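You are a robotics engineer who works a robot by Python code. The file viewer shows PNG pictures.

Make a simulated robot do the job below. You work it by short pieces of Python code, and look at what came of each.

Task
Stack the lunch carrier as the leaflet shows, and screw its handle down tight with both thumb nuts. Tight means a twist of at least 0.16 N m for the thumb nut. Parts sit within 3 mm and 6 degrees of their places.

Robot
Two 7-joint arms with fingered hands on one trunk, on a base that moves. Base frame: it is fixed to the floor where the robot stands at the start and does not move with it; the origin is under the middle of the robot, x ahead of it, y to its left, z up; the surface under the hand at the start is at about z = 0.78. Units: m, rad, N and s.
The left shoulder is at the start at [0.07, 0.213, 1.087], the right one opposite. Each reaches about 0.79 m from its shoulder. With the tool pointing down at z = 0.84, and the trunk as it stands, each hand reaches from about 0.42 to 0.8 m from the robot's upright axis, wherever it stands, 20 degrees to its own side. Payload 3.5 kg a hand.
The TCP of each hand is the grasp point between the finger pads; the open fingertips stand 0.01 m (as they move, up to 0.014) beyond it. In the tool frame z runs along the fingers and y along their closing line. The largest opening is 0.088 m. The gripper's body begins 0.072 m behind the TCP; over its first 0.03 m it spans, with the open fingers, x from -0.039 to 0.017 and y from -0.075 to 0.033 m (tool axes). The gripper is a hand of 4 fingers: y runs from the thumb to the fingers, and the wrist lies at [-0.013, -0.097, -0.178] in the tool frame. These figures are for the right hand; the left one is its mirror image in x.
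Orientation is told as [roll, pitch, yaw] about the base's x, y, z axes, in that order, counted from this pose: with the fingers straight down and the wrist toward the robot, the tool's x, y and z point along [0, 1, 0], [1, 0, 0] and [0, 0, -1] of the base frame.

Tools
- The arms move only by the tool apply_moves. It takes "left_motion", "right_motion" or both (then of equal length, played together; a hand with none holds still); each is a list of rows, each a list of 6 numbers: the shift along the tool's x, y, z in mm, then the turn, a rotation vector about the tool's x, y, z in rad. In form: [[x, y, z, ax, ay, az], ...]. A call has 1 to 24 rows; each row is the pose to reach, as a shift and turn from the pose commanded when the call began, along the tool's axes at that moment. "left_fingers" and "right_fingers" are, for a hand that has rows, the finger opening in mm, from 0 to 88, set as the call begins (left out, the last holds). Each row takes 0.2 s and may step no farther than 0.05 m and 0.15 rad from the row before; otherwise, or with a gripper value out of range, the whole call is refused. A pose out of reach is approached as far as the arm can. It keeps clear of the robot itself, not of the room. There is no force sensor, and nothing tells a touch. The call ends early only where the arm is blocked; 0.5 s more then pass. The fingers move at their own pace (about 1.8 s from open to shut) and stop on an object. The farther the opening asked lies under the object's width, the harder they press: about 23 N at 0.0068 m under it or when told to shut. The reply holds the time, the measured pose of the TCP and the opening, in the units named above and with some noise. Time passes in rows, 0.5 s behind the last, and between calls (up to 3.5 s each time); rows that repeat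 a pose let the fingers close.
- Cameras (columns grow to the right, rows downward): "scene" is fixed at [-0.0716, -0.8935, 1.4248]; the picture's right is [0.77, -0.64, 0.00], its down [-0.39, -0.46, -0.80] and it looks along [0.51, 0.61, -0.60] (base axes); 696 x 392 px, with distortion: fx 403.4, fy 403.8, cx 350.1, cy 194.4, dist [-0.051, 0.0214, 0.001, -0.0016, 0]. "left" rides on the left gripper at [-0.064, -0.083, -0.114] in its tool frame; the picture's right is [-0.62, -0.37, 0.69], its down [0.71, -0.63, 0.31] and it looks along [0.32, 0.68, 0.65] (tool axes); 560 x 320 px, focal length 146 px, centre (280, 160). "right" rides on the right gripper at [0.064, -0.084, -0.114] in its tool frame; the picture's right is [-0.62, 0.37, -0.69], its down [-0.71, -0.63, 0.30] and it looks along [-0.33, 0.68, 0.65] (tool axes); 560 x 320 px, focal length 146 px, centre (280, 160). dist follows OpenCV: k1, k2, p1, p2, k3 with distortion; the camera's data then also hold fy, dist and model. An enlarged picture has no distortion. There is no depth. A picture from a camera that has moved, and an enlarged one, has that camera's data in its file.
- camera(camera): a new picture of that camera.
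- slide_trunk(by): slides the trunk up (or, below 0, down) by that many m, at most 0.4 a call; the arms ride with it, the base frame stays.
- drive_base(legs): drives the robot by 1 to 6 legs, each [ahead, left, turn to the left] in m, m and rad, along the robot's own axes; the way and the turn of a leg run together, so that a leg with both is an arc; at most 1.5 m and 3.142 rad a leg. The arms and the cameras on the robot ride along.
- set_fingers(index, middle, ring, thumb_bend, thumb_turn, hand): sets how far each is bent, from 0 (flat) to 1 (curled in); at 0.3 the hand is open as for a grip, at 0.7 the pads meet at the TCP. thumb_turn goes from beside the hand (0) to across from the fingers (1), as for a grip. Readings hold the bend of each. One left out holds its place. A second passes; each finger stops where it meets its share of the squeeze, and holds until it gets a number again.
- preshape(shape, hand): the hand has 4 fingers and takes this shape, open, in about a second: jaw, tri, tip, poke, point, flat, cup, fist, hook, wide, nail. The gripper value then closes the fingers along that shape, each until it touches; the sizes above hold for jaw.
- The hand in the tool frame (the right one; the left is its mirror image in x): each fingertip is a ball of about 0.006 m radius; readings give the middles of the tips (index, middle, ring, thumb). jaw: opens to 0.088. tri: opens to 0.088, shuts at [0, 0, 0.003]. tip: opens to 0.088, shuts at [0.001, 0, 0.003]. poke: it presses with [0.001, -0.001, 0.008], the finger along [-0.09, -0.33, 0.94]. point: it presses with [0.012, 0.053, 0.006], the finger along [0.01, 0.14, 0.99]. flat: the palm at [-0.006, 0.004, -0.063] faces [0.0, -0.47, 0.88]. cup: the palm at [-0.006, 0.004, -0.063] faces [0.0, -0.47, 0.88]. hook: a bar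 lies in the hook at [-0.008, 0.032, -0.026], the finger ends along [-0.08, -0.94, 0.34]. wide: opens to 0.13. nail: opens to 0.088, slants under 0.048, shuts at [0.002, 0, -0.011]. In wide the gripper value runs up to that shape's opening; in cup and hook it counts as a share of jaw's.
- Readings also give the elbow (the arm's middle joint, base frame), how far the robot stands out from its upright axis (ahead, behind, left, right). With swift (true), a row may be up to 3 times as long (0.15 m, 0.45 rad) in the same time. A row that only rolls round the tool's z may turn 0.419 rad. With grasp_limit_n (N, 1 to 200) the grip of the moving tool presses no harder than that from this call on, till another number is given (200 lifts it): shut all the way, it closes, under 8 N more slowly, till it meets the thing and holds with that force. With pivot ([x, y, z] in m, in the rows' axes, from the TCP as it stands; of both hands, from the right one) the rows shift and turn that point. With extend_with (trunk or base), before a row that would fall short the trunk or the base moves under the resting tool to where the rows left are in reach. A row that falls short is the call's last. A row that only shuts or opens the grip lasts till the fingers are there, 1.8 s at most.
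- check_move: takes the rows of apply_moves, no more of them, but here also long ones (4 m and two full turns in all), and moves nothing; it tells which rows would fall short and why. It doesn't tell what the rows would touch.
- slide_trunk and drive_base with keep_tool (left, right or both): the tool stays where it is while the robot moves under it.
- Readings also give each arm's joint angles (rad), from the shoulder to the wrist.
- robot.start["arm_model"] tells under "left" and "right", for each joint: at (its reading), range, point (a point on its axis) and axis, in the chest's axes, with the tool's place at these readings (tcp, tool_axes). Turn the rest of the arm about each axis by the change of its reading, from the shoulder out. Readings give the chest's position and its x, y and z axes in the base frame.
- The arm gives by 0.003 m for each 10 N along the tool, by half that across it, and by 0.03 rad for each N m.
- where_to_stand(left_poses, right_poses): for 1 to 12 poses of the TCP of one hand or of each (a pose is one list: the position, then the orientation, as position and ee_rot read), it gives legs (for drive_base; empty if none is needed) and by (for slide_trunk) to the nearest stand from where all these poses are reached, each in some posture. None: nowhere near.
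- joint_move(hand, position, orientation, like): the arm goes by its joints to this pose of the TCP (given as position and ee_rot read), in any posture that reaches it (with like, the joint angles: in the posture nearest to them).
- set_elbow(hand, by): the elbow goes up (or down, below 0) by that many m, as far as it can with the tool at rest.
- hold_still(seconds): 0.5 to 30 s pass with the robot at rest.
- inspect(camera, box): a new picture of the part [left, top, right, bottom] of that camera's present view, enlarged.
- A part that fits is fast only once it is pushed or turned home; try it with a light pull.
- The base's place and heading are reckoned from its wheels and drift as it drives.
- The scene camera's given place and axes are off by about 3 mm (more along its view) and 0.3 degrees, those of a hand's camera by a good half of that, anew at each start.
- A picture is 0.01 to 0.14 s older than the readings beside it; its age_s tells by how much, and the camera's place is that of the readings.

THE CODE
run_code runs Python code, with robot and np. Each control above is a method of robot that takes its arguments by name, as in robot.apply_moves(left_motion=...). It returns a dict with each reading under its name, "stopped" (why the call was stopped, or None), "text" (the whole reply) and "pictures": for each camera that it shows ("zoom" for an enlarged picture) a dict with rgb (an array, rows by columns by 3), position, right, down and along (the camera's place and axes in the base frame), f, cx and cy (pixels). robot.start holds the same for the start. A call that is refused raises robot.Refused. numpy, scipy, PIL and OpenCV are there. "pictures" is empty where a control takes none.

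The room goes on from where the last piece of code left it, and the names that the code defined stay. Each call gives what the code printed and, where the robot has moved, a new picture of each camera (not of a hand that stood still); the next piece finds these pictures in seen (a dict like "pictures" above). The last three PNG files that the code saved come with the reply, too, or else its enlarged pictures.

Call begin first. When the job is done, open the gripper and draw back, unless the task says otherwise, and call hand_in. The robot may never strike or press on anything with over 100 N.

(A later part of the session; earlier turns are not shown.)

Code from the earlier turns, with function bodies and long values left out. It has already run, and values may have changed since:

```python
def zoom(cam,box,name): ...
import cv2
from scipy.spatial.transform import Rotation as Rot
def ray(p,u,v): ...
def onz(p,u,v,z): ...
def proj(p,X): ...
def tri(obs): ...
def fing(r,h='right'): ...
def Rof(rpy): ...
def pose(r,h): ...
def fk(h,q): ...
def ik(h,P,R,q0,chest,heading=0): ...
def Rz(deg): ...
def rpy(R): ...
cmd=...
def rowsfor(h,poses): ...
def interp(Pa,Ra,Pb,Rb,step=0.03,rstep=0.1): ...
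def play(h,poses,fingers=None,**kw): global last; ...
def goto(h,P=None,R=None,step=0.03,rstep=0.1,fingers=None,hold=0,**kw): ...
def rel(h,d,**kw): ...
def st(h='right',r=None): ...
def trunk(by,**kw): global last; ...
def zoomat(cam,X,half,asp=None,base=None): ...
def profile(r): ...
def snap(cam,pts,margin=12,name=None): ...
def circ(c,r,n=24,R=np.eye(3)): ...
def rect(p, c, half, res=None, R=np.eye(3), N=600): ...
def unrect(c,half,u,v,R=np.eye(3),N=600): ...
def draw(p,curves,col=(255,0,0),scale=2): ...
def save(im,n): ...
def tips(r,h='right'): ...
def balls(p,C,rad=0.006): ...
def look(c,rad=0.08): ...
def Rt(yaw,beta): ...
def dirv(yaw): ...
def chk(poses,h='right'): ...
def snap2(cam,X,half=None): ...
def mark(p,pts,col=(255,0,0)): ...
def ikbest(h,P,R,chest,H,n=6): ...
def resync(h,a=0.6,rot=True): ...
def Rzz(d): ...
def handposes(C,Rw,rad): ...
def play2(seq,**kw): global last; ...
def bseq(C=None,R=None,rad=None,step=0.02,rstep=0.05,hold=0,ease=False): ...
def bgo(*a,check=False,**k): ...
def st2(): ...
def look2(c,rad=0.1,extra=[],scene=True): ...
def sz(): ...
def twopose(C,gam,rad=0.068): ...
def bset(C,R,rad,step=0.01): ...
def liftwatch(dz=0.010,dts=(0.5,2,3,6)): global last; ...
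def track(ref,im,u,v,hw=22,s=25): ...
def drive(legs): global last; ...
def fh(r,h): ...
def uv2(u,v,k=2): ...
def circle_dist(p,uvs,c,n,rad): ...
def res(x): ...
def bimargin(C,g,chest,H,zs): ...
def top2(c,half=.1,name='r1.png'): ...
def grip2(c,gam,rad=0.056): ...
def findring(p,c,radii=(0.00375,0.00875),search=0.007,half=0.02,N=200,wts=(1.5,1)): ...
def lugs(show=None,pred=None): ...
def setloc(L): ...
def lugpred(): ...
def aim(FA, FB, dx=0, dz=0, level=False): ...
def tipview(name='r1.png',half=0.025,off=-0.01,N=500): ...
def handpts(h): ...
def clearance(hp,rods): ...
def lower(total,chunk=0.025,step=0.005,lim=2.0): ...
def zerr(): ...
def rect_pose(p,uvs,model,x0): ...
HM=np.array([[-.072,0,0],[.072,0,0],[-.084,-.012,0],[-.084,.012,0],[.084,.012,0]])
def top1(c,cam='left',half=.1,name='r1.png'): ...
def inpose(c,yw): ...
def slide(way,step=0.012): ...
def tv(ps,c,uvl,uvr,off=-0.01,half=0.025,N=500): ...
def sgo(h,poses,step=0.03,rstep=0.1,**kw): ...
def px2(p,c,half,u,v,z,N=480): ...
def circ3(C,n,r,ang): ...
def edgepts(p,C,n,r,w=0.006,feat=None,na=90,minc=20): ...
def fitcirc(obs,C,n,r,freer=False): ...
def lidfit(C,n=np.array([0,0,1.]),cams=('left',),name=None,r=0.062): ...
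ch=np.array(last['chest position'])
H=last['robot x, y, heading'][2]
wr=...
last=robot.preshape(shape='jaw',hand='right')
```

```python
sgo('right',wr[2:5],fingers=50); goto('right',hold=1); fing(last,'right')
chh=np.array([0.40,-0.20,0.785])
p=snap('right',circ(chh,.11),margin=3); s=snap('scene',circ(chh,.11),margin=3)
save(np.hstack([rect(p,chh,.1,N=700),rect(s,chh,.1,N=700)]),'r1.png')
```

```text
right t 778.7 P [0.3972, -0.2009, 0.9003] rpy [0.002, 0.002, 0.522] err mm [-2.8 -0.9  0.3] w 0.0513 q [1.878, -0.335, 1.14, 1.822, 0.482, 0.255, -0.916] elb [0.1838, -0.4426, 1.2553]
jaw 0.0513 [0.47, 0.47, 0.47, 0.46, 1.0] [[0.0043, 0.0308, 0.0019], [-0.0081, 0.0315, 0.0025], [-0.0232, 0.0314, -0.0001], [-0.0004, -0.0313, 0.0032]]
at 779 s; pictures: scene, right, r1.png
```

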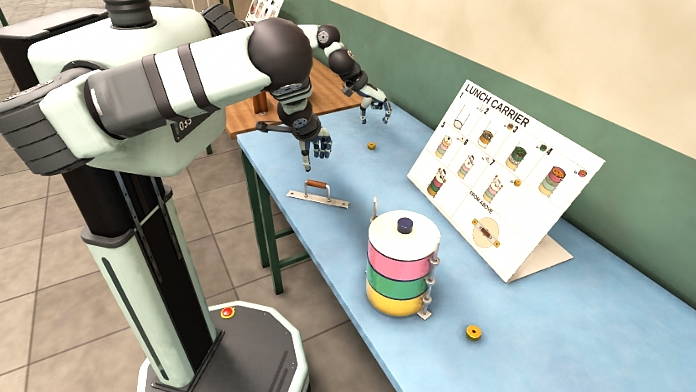

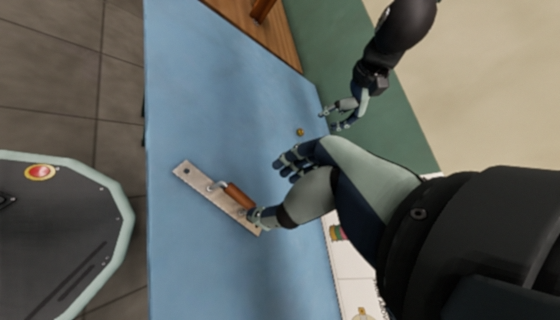

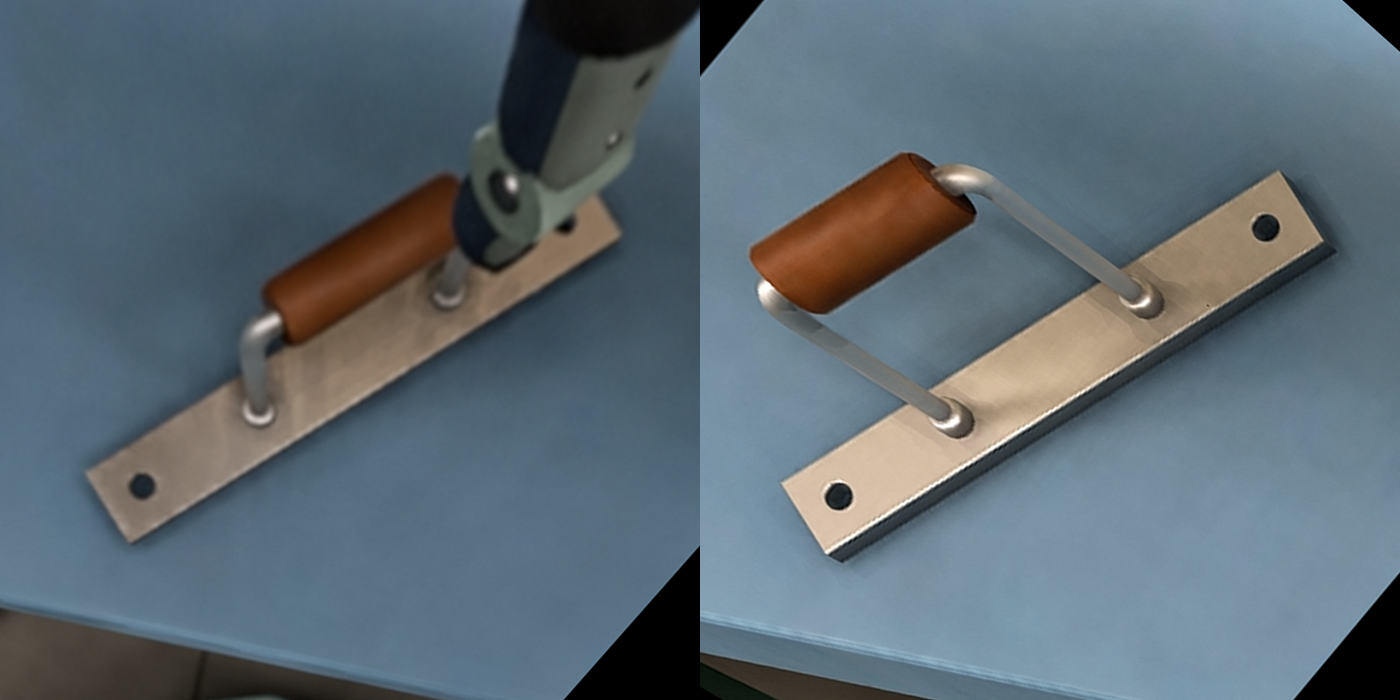

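```python
Rg=Rz(32); Pg=np.array([0.3988,-0.2009,0.813])+Rg@[0.004,0,0]+[0.002,0.0006,0]
sgo('right',[(Pg+[0,0,.04],Rg)],step=0.015)
sgo('right',[(Pg,Rg)],step=0.008,hold=1)
goto('right',fingers=0,grasp_limit_n=200); goto('right',hold=1); st('right'); fing(last,'right')
sgo('right',[(Pg+[0,0,.03],Rg)],step=0.006,hold=2); fing(last,'right')
P,R=pose(last,'right')
p=snap('right',circ(P-[0,0,.028],.09),margin=3); s=snap('scene',circ(P-[0,0,.028],.09),margin=10)
save(cv2.resize(p['rgb'],None,fx=2,fy=2,interpolation=cv2.INTER_CUBIC),'r1.png'); save(s['rgb'],'r2.png')
```

```text
right t 780.4 P [0.3974, -0.1999, 0.8535] rpy [-0.004, 0.003, 0.558] err mm [-1.3 -3.   0.5] w 0.0513 q [1.665, -0.326, 1.101, 1.737, 0.494, 0.314, -1.115] elb [0.1871, -0.4563, 1.2005]
right t 781.9 P [0.3952, -0.1995, 0.8126] rpy [-0.004, 0.003, 0.558] err mm [-3.5 -2.6 -0.4] w 0.0513 q [1.478, -0.295, 1.096, 1.662, 0.513, 0.374, -1.279] elb [0.1815, -0.461, 1.1469]
right t 784.8 P [0.395, -0.1995, 0.8121] rpy [-0.002, 0.001, 0.558] err mm [-3.7 -2.6 -0.9] w 0.0 q [1.478, -0.295, 1.096, 1.662, 0.513, 0.374, -1.279] elb [0.1815, -0.461, 1.1469]
jaw 0.0 [0.7, 0.73, 0.72, 0.71, 1.0] [[0.0048, 0.0037, 0.0027], [-0.0091, -0.0021, 0.0001], [-0.0233, -0.0013, 0.0002], [-0.0002, -0.0018, 0.0012]]
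right t 786.3 P [0.3954, -0.2005, 0.8444] rpy [-0.002, 0.003, 0.558] err mm [-3.3 -3.6  1.4] w 0.0 q [1.52, -0.274, 1.169, 1.712, 0.586, 0.368, -1.241] elb [0.176, -0.4656, 1.1632]
jaw 0.0 [0.7, 0.73, 0.72, 0.71, 1.0] [[0.0048, 0.0037, 0.0027], [-0.0091, -0.0021, 0.0001], [-0.0233, -0.0013, 0.0002], [-0.0002, -0.0018, 0.0012]]
at 786 s; pictures: scene, right, r1.png, r2.png
```

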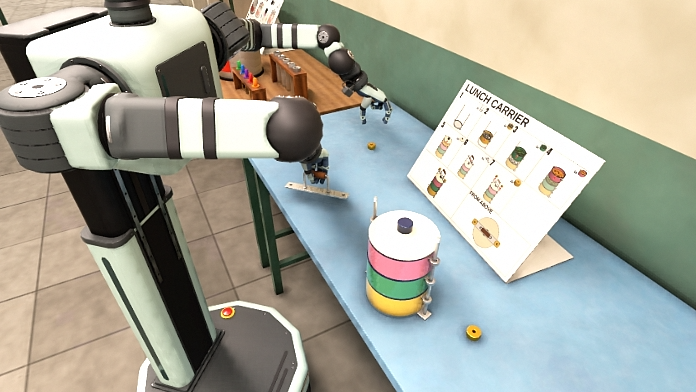

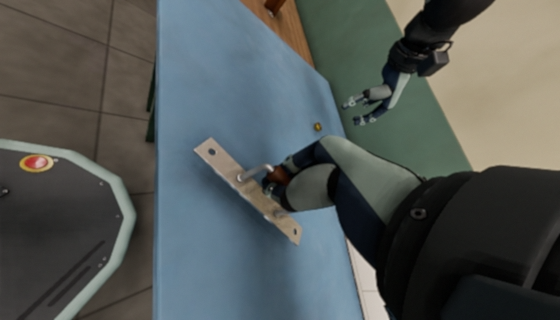

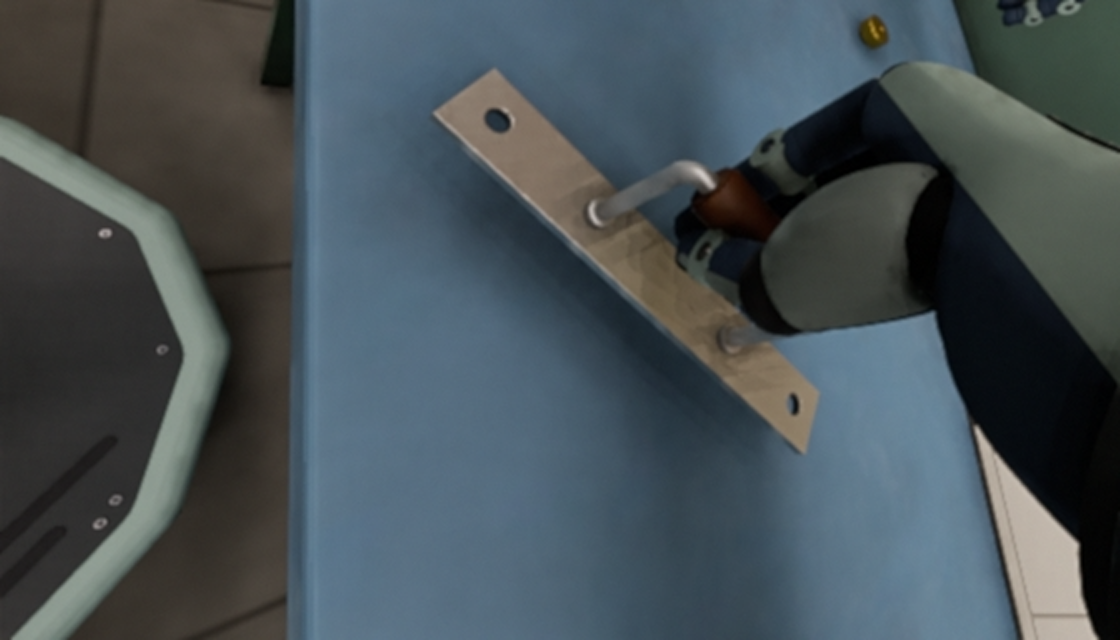

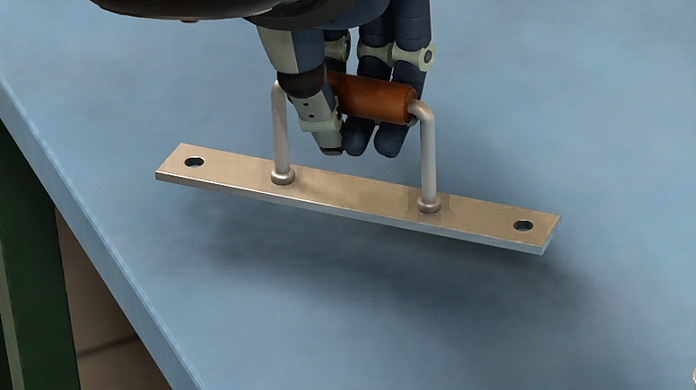

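```python
HM2=np.array([[0,0.072,0],[0,-0.072,0],[-0.012,0.084,0],[0.012,0.084,0],[0.012,-0.084,0],[-0.012,-0.084,0]])
uv=(np.array([(497.5,119.5),(793.5,404),(433,114),(496,69),(820,394),(804,453)])+.5)/2-.5
t,rr,e=rect_pose(p,uv,HM2,np.r_[P-[0,0,.028],0,0,np.radians(32)])
print(t,rr.as_euler('xyz',degrees=True),e.round(1))
uvs=np.array([(194,162),(523,226),(155,172),(181,143),(561,215),(543,248)])
t2,rr2,e=rect_pose(s,uvs,HM2,np.r_[P-[0,0,.028],0,0,np.radians(32)]); print(t2,rr2.as_euler('xyz',degrees=True),e.round(1))
hloc=(R.T@(t-P),R.T@rr.as_matrix()); print(hloc)
```

```text
[ 0.3986 -0.2054  0.8138] [-1.8949  1.2111 30.5241] [ 0.3  0.5 -0.1 -0.1  0.1 -0.4 -0.3  0.   0.3 -0.7 -0.3  0.6]
[ 0.3949 -0.2022  0.8148] [-0.3371  2.7107 31.9847] [ 0.3  0.3  0.4 -0.1  0.3  0.2 -0.6 -0.5  0.3  0.4 -0.7 -0.3]
(array([-0.0058,  0.0002,  0.0306]), array([[-0.0252,  0.9992,  0.0305],
       [ 0.9995,  0.0246,  0.019 ],
       [ 0.0182,  0.031 , -0.9994]]))
at 786 s; pictures: none, as the robot has not moved
```

```python
FA=np.array([0.337,-0.482,0.981]); FB=np.array([0.3415,-0.6255,0.981])
def hpose(C,yaw,Rw=None):
    Rw=Rzz(yaw) if Rw is None else Rw
    Rh=Rw@hloc[1].T; return np.array(C)-Rh@hloc[0],Rh
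mid=(FA+FB)/2
sgo('right',[(np.array([0.41,-0.24,0.94]),Rz(30)),(np.array([0.41,-0.36,1.05]),Rz(15)),hpose(mid+[0,0,0.03],1.8)],step=0.015,rstep=0.05)
wl=[(np.array([0.57,-0.28,0.94]),Rz(-45)),(np.array([0.53,-0.42,0.99]),Rz(-80)),(np.array([0.51,-0.54,1.0]),Rz(-110))]
print(chk(wl,'left'))
sgo('left',wl); goto('left',hold=1)
pts=np.r_[circ(FA,.03),circ(FB,.03),circ(FA+[0,0,.03],.03),circ(FB+[0,0,.03],.03)]
pr=snap('right',pts,margin=3); pl=snap('left',pts,margin=3); s=snap('scene',pts,margin=3)
save(cv2.resize(pr['rgb'],None,fx=2,fy=2,interpolation=cv2.INTER_CUBIC),'r1.png'); save(cv2.resize(pl['rgb'],None,fx=2,fy=2,interpolation=cv2.INTER_CUBIC),'r2.png'); save(s['rgb'],'r3.png')
```

```text
right t 794.3 P [0.3351, -0.5505, 1.0448] rpy [0.028, -0.021, 0.058] err mm [-3.  -1.5  3.1] w 0.0 q [1.913, 0.586, 1.401, 1.775, 0.867, -0.138, -1.246] elb [-0.0349, -0.5891, 1.2736]
every row is in reach
left t 800.9 P [0.5095, -0.5413, 0.9999] rpy [0.002, -0.003, -1.914] err mm [-0.5 -1.3 -0.1] w 0.0503 q [2.0, 0.513, 0.923, 1.396, 0.497, -0.421, -1.398] elb [0.521, -0.1837, 1.2866]
at 802 s; pictures: scene, right, left, r1.png, r2.png, r3.png
```

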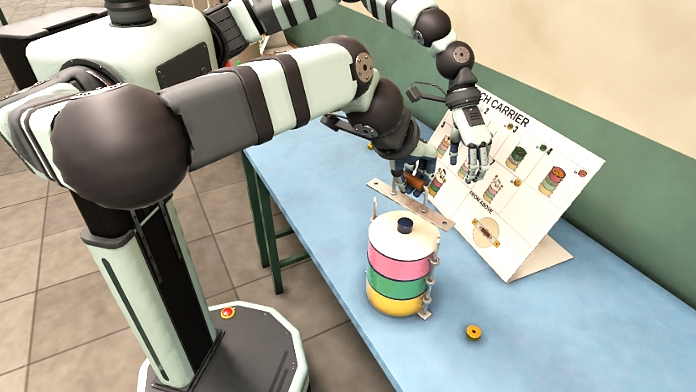

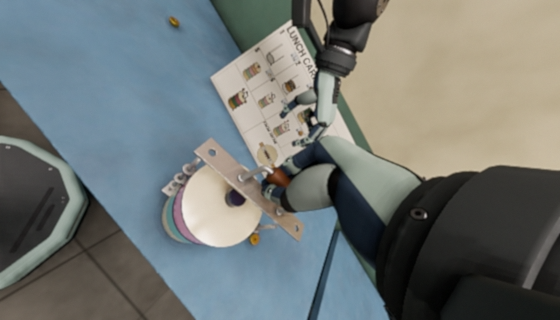

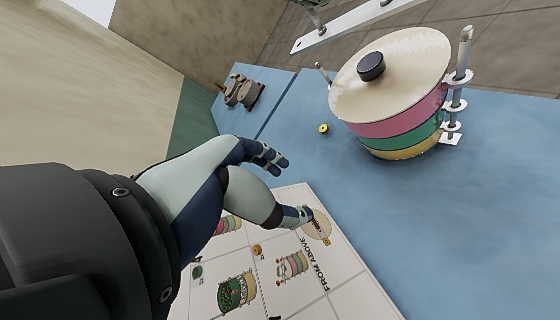

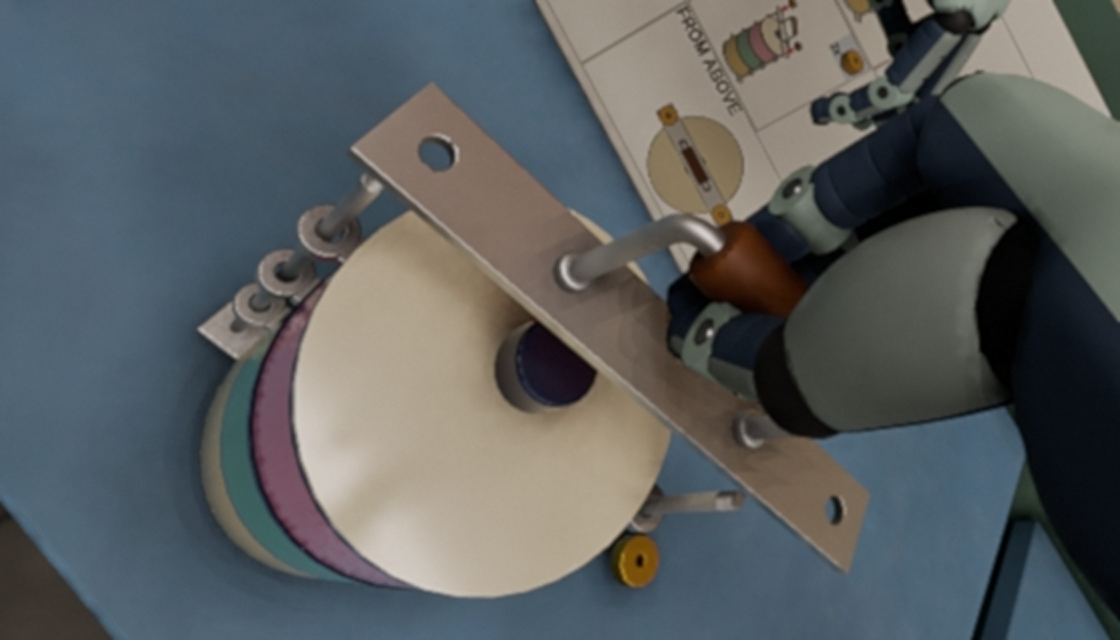

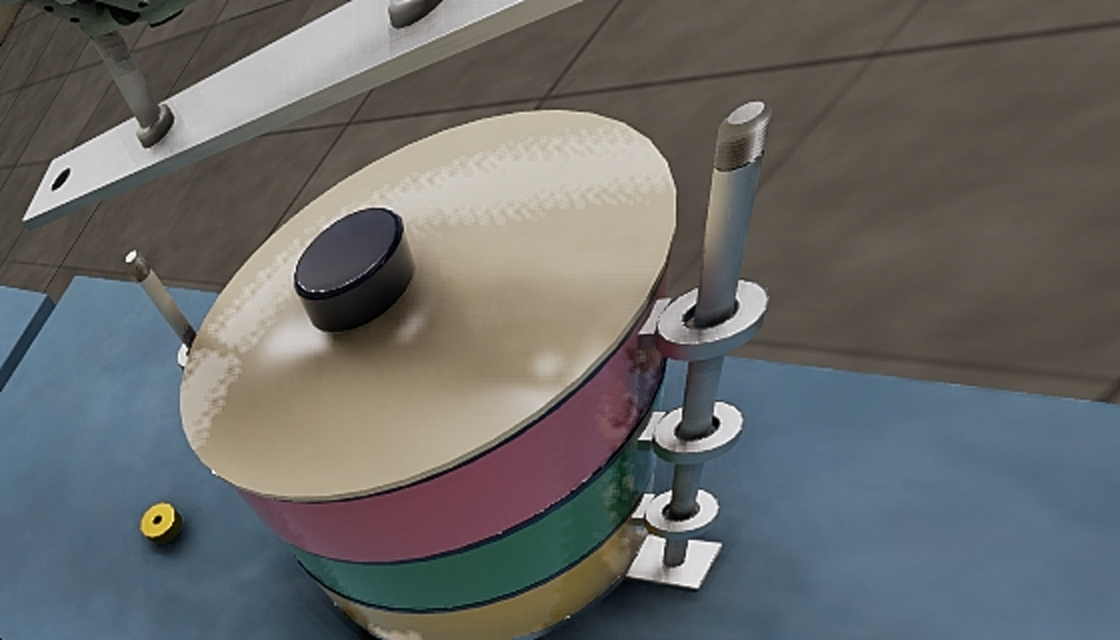

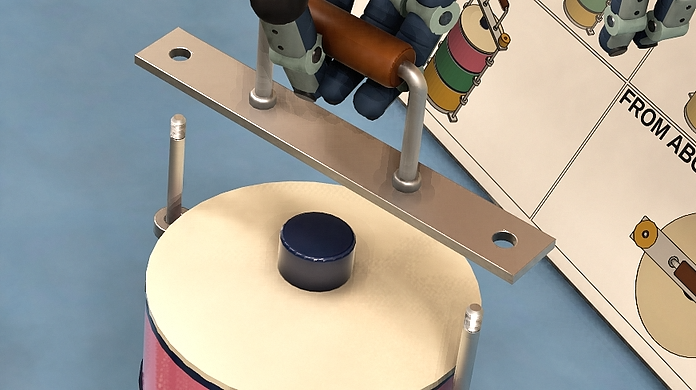

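```python
sgo('left',[(np.array([0.505,-0.57,1.02]),Rz(-135))])
goto('right',cmd['right'][0]+[0.002,0.001,-0.021],step=0.006,hold=2); st('right')
def ends(half=0.022,N=440,dz=0.004,cams=('right','left','scene'),name='r1.png'):
    out={}; rows=[]
    for k,c in (('A',FA),('B',FB)):
        ims=[]
        for cam in cams:
            p=zoomat(cam,c+[0,0,dz],27 if cam!='scene' else 33); 
            u,v=proj(p,c+[0,0,dz])[0]; hw=half*p['f']/abs((c-p['position'])@p['along']); sc=N/(2*hw)
            M=np.array([[sc,0,N/2-sc*u],[0,sc,N/2-sc*v]]); im=cv2.warpAffine(p['rgb'],M,(N,N),flags=cv2.INTER_CUBIC)
            for j in range(0,N,40): im[j,:6]=(255,0,0); im[:6,j]=(255,0,0)
            ims.append(im); out[k,cam]=(p,u,v,sc,N)
        rows.append(np.hstack(ims))
    save(np.vstack(rows),name); return out
def et(o,k,**uv):
    obs=[]
    for cam,(a,b) in uv.items():
        p,u,v,sc,N=o[k,cam]; obs.append((p,u+(a%N-N/2)/sc,v+(b%N-N/2)/sc))
    return tri(obs)
o=ends()
```

```text
left t 803.4 P [0.5003, -0.5715, 1.021] rpy [0.004, 0.0, -2.358] err mm [-4.7 -1.5  1. ] w 0.0503 q [1.95, 0.284, 0.817, 0.97, 0.375, -0.946, -1.691] elb [0.4896, -0.2414, 1.2799]
right t 805.2 P [0.3369, -0.549, 1.0226] rpy [0.03, -0.021, 0.058] err mm [-3.2 -1.   1.9] w 0.0 q [1.876, 0.581, 1.377, 1.791, 0.831, -0.091, -1.251] elb [-0.0336, -0.5917, 1.2639]
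at 805 s; pictures: scene, right, left, r1.png
```

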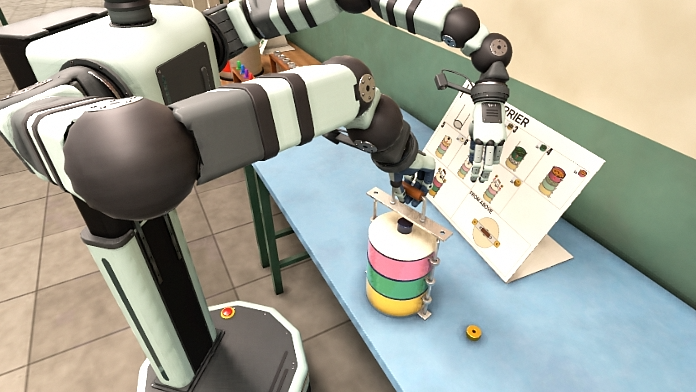

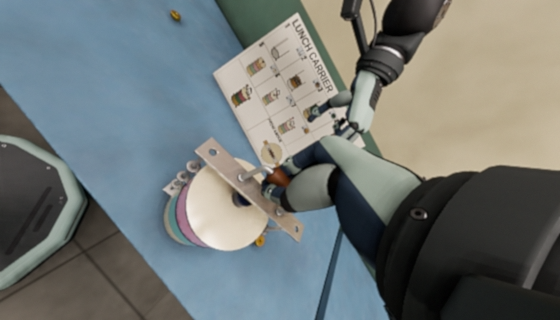

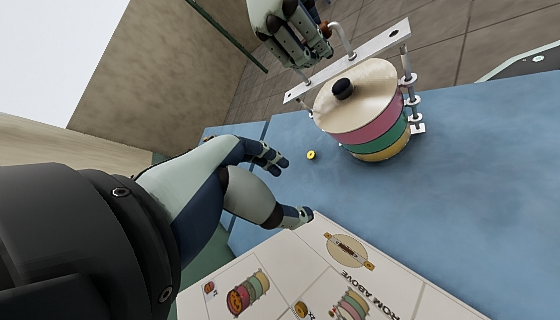

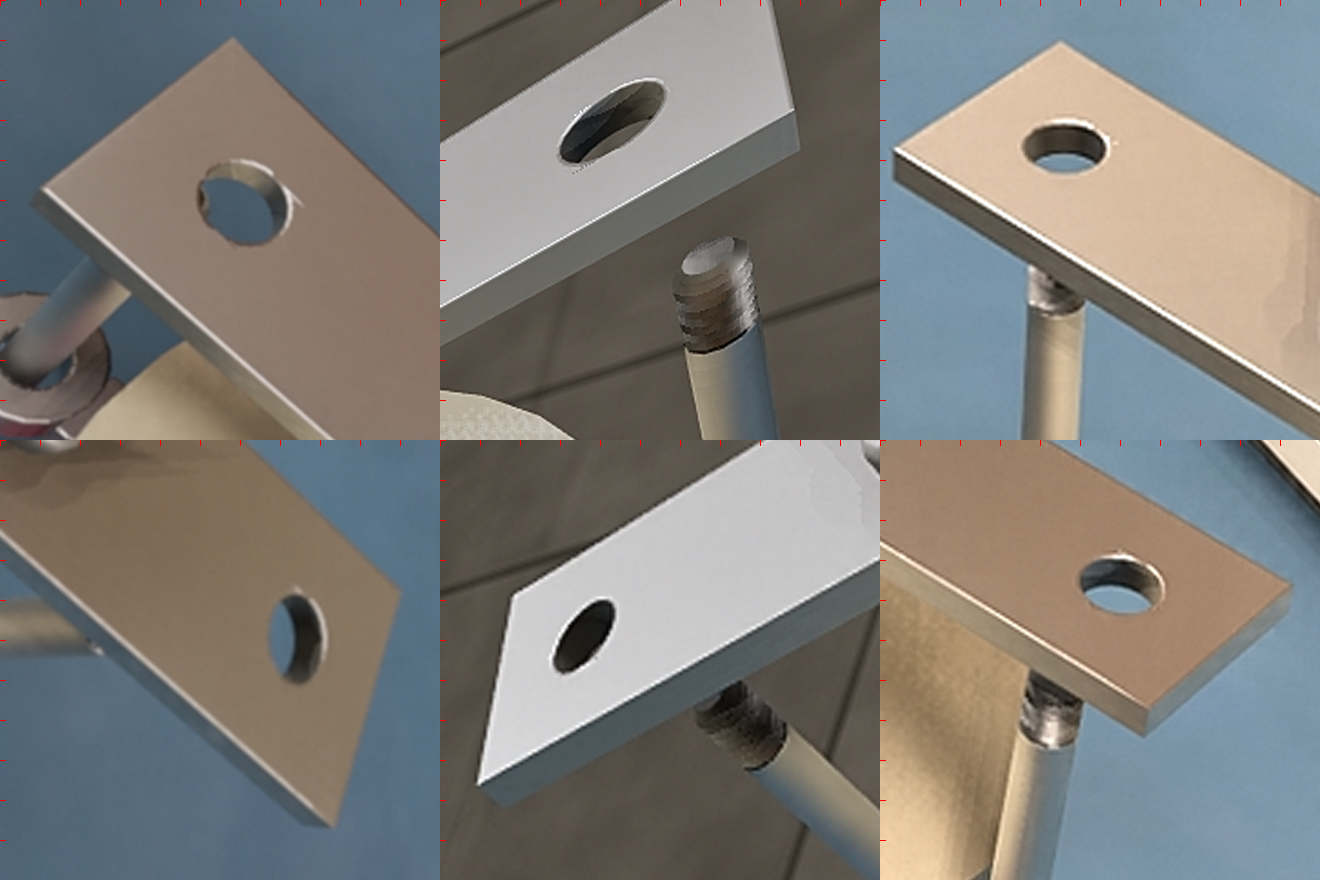

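```python
hA=et(o,'A',left=(613,123),scene=(1066,145)); rA=et(o,'A',left=(723,333),scene=(1056,303))
hB=et(o,'B',left=(585,637),scene=(1122,583)); rB=et(o,'B',left=(767,748),scene=(1049,737))
for x in (hA,rA,hB,rB): print(x)
print('rod-hole',rA[0]-hA[0],rB[0]-hB[0],np.linalg.norm(hA[0]-hB[0]),np.linalg.norm(rA[0]-rB[0]))
print(et(o,'A',left=(613,123),right=(245,202)),et(o,'B',left=(585,637),right=(297,638)))
p_,u_,v_,sc_,N_=o['A','left']; print([ (z,et(o,'A',left=(708,257),scene=(1056,303-z))) for z in (50,60,70)])
```

```text
(array([ 0.333 , -0.4828,  0.9955]), [array([  9.1, -11.4]), array([4.7, 3.1])])
(array([ 0.3378, -0.4776,  0.9704]), [array([ 8.7, -9.3]), array([4.5, 2.8])])
(array([ 0.3441, -0.6259,  0.9941]), [array([ 2.7, -2.6]), array([4. , 0.2])])
(array([ 0.3429, -0.6217,  0.9707]), [array([ 2.9, -2.7]), array([4.3, 0.3])])
rod-hole [ 0.0048  0.0052 -0.0251] [-0.0012  0.0042 -0.0233] 0.14356034290478994 0.14424080172808323
(array([ 0.3342, -0.4834,  0.9953]), [array([ 5.1, -2.9]), array([3.2, 2.8])]) (array([ 0.3443, -0.6268,  0.9935]), [array([1.6, 0.2]), array([2. , 0.7])])
[(50, (array([ 0.3361, -0.4783,  0.9783]), [array([ 6. , -6.6]), array([3.1, 2. ])])), (60, (array([ 0.3367, -0.478 ,  0.979 ]), [array([ 7.5, -8.4]), array([3.8, 2.4])])), (70, (array([ 0.3372, -0.4777,  0.9796]), [array([  9. , -10.1]), array([4.6, 2.9])]))]
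at 805 s; pictures: none, as the robot has not moved
```

```python
def hmove(C,d,rv=(0,0,0),h='right',**k):
    Rd=Rot.from_rotvec(np.radians(rv)).as_matrix(); P,R=cmd[h]
    goto(h,np.array(C)+Rd@(P-C)+np.array(d)/1000,Rd@R,**k)
Ch=(hA[0]+hB[0])/2
hmove(Ch,(1.8,4.7,-3),(-0.5,0,-2.4),step=0.003,rstep=0.02)
hmove(Ch,(0,0,-4),step=0.002,hold=2); st('right')
FA=np.array([0.3375,-0.478,0.980]); FB=np.array([0.343,-0.622,0.980])
o=ends(dz=0)
```

```text
right t 807.1 P [0.3403, -0.546, 1.0146] rpy [0.022, -0.02, 0.016] err mm [-1.9 -2.9  0.9] w 0.0 q [1.869, 0.571, 1.368, 1.812, 0.829, -0.035, -1.203] elb [-0.0289, -0.5905, 1.2635]
at 807 s; pictures: scene, right, r1.png
```

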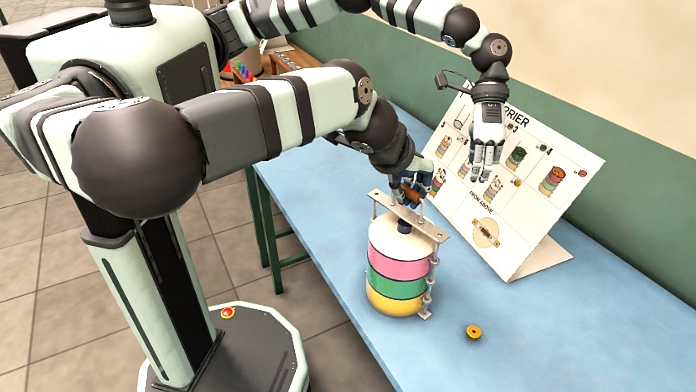

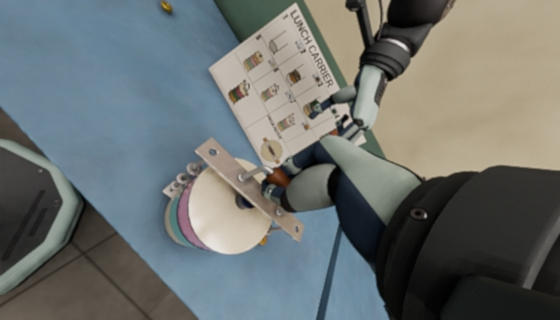

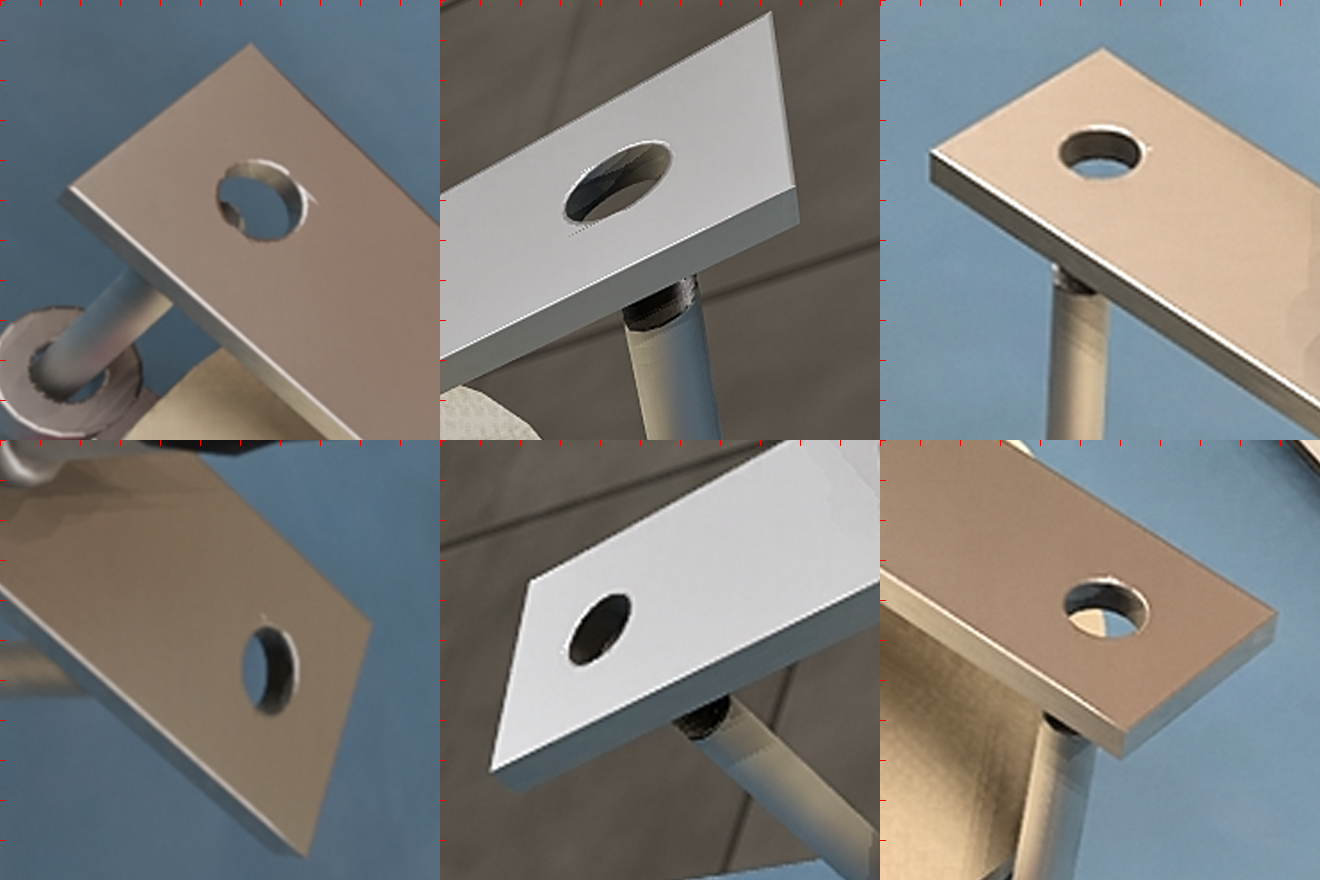

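```python
hA=et(o,'A',left=(618,184),scene=(1102,152)); rA=et(o,'A',left=(662,313),scene=(1080,283))
hB=et(o,'B',left=(600,629),scene=(1106,607)); rB=et(o,'B',left=(711,718),scene=(1071,724))
for x in (hA,rA,hB,rB): print(x)
print('rod-hole',rA[0]-hA[0],rB[0]-hB[0],np.linalg.norm(hA[0]-hB[0]),np.linalg.norm(rA[0]-rB[0]))
c1=et(o,'A',left=(772,12),scene=(931,151)); c2=et(o,'A',left=(795,186),scene=(1102,48)); print(c1,c2)
c1=et(o,'B',left=(529,581),scene=(1124,735)); c2=et(o,'B',left=(490,770),scene=(1279,613)); print(c1,c2)
```

```text
(array([ 0.3381, -0.4792,  0.9878]), [array([  8.6, -10.1]), array([4.3, 2.8])])
(array([ 0.3378, -0.4775,  0.9704]), [array([  9.5, -10.2]), array([4.9, 3. ])])
(array([ 0.3433, -0.6227,  0.9874]), [array([ 2.6, -2.5]), array([4. , 0.3])])
(array([ 0.3429, -0.6215,  0.9708]), [array([ 3. , -2.8]), array([4.5, 0.4])])
rod-hole [-0.0003  0.0016 -0.0174] [-0.0004  0.0011 -0.0166] 0.14358759370555316 0.14406738994203783
(array([ 0.3256, -0.4676,  0.9872]), [array([  9.2, -11. ]), array([4., 3.])]) (array([ 0.3494, -0.4669,  0.9884]), [array([ 10.4, -11.4]), array([4.3, 2.9])])
(array([ 0.3312, -0.6352,  0.9866]), [array([ 2.7, -2.6]), array([4.3, 0.3])]) (array([ 0.3553, -0.6344,  0.9879]), [array([ 2.4, -2.2]), array([3.7, 0. ])])
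at 807 s; pictures: none, as the robot has not moved
```

```python
Ch=(hA[0]+hB[0])/2
hmove(Ch,(-0.3,1.3,0),(0,2.3,0),step=0.002,rstep=0.015,hold=1)
hmove(Ch,(0,0,-8),step=0.0015,hold=2); st('right')
o=ends(dz=-0.002)
```

```text
right t 810.1 P [0.3411, -0.5434, 1.0062] rpy [0.024, 0.022, 0.017] err mm [-1.9 -1.6  0.6] w 0.0 q [1.854, 0.534, 1.381, 1.778, 0.873, -0.044, -1.203] elb [-0.0169, -0.5872, 1.261]
at 810 s; pictures: scene, right, r1.png
```

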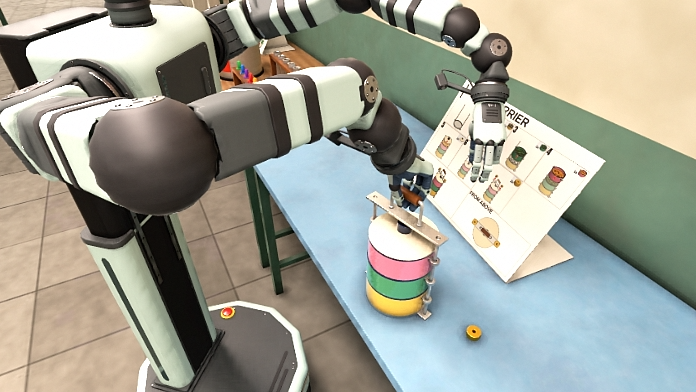

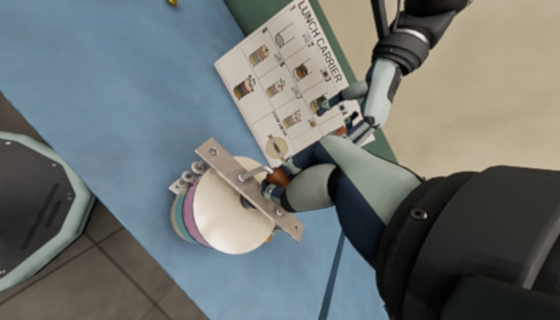

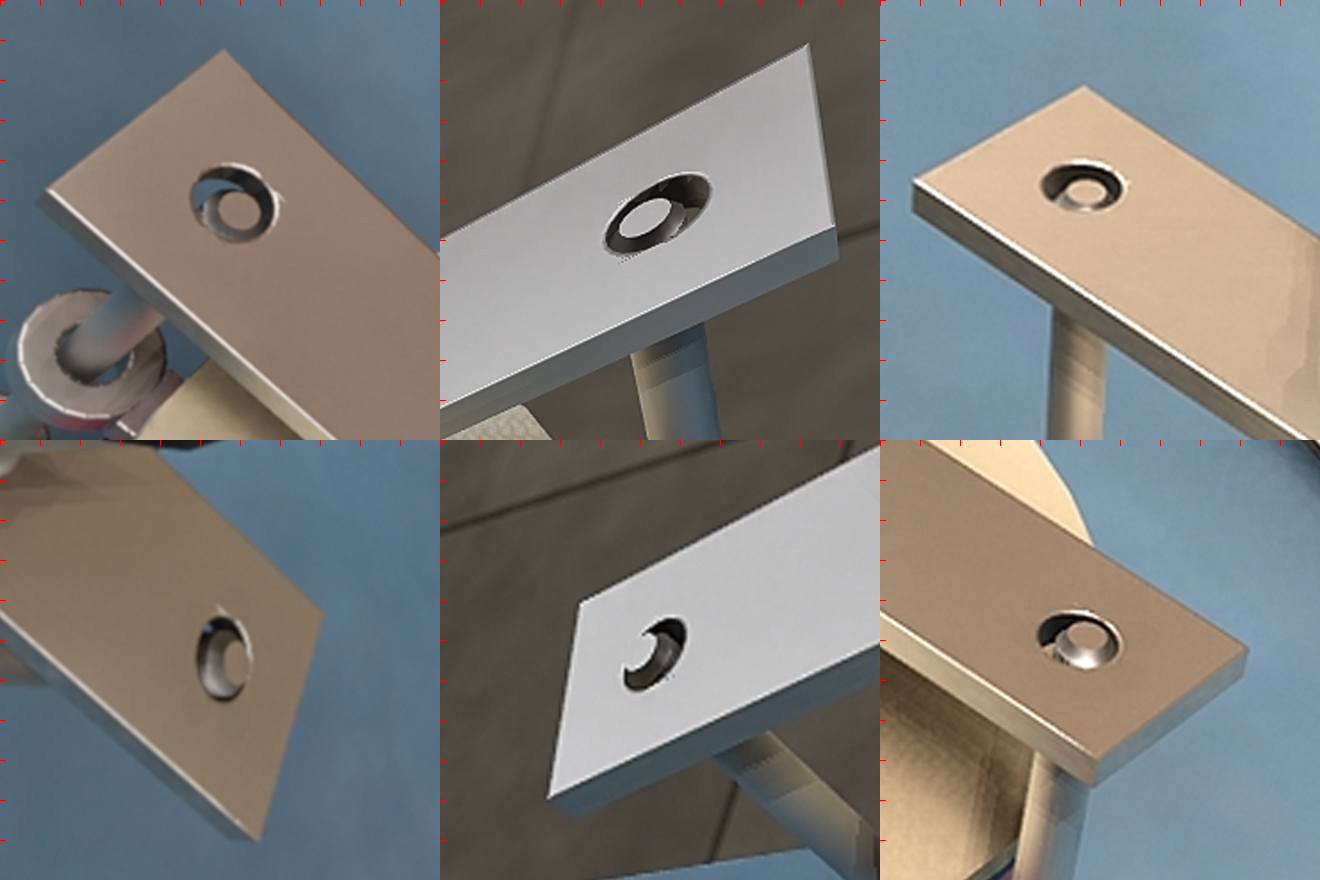

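```python
hmove(Ch,(0,-0.7,-1))
hmove(Ch,(0,0,-8),step=0.0015,hold=2); st('right')
o=ends(dz=-0.005)
s=zoomat('scene',(FA+FB)/2,38); save(s['rgb'],'r2.png')
p=snap('left',np.r_[circ(FA,.03),circ(FB,.03)]); save(cv2.resize(p['rgb'],None,fx=2,fy=2,interpolation=cv2.INTER_CUBIC),'r3.png')
```

```text
right t 812.3 P [0.3408, -0.5448, 0.9989] rpy [0.024, 0.022, 0.017] err mm [-2.2 -2.3  2.3] w 0.0 q [1.838, 0.536, 1.368, 1.778, 0.855, -0.03, -1.215] elb [-0.0187, -0.5919, 1.2552]
at 812 s; pictures: scene, right, r1.png, r2.png, r3.png
```

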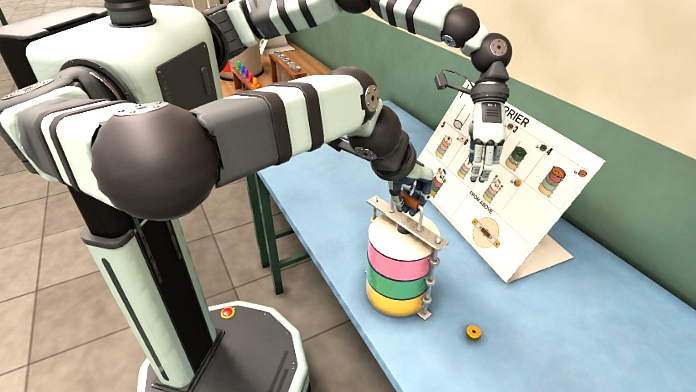

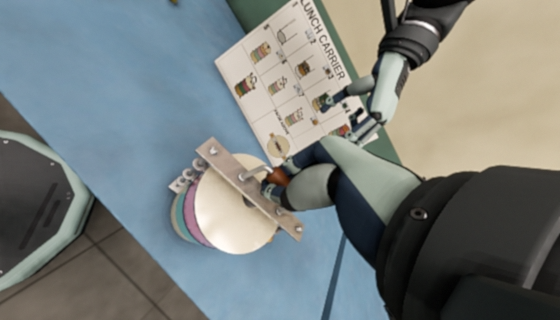

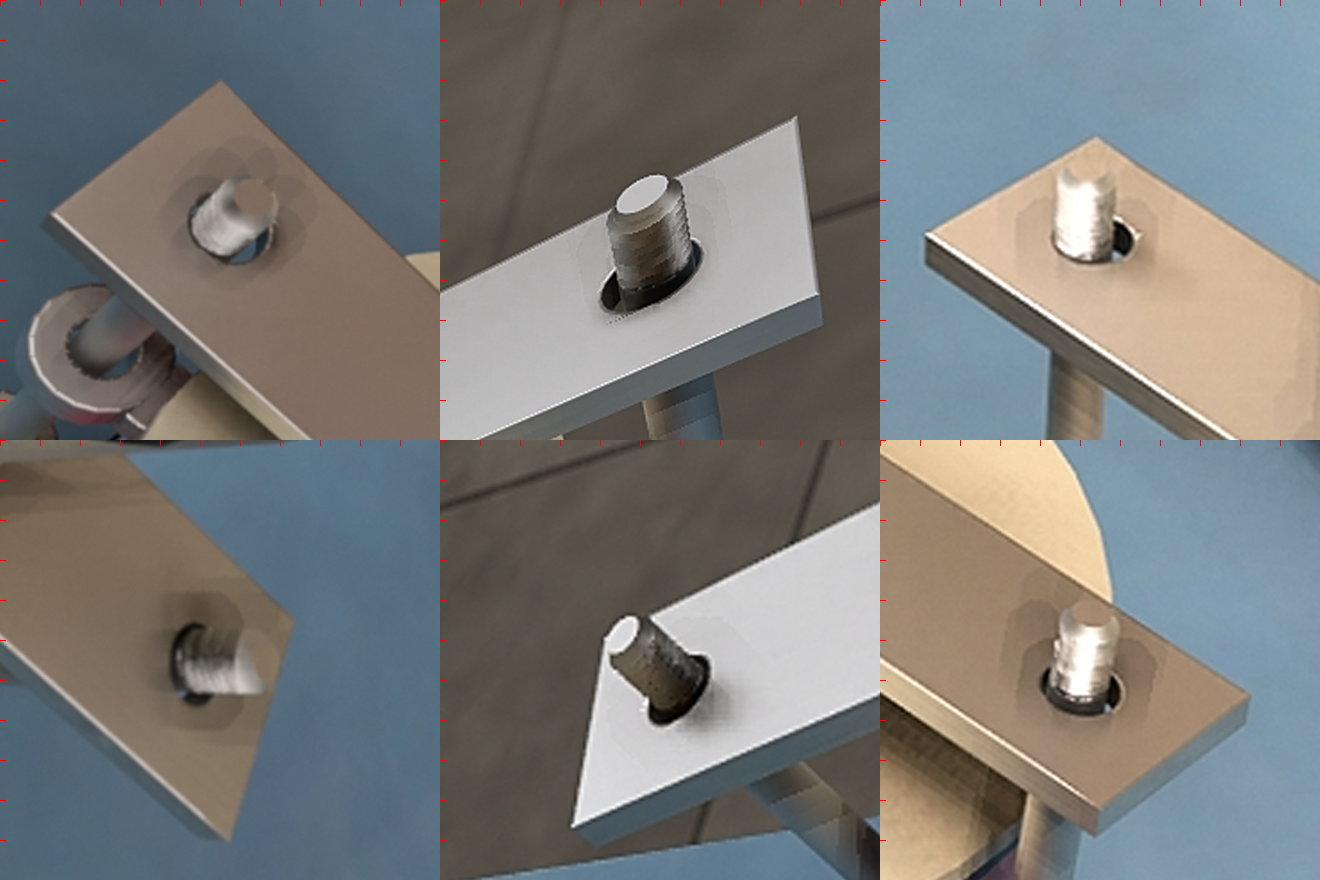

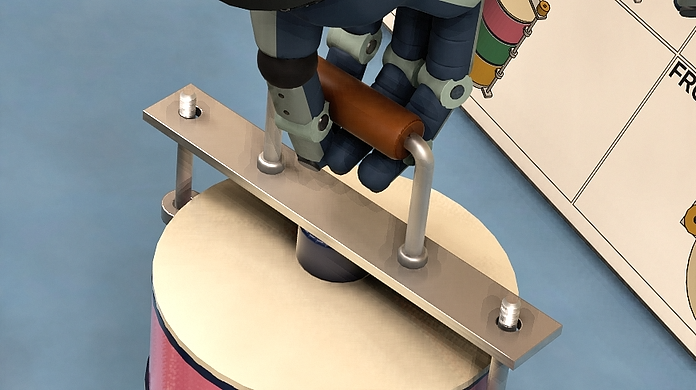

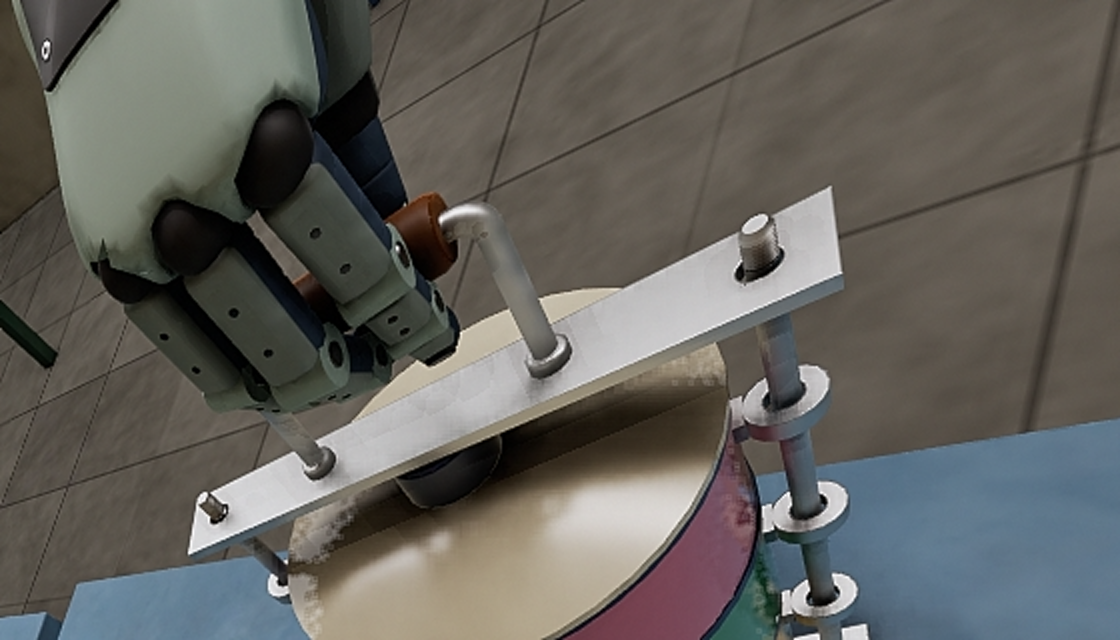

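```python
hmove(Ch,(0,0,0.5))
goto('right',fingers=52); goto('right',hold=1); fing(last,'right')
goto('right',cmd['right'][0]+[0,0,0.035],step=0.007); goto('right',cmd['right'][0]+[0,0,0.04],step=0.02,hold=1); st('right')
o=ends(dz=-0.005)
s=zoomat('scene',(FA+FB)/2,38); save(s['rgb'],'r2.png')
```

```text
jaw 0.0526 [0.46, 0.46, 0.46, 0.46, 1.0] [[0.0051, 0.0319, 0.0025], [-0.0083, 0.0321, 0.0035], [-0.0218, 0.0321, 0.0003], [-0.0001, -0.0314, 0.0028]]
right t 817.6 P [0.34, -0.5446, 1.0725] rpy [0.024, 0.022, 0.015] err mm [-3.  -2.1  0.4] w 0.0526 q [1.983, 0.524, 1.44, 1.738, 0.97, -0.178, -1.159] elb [-0.0214, -0.5783, 1.2958]
at 818 s; pictures: scene, right, r1.png, r2.png
```

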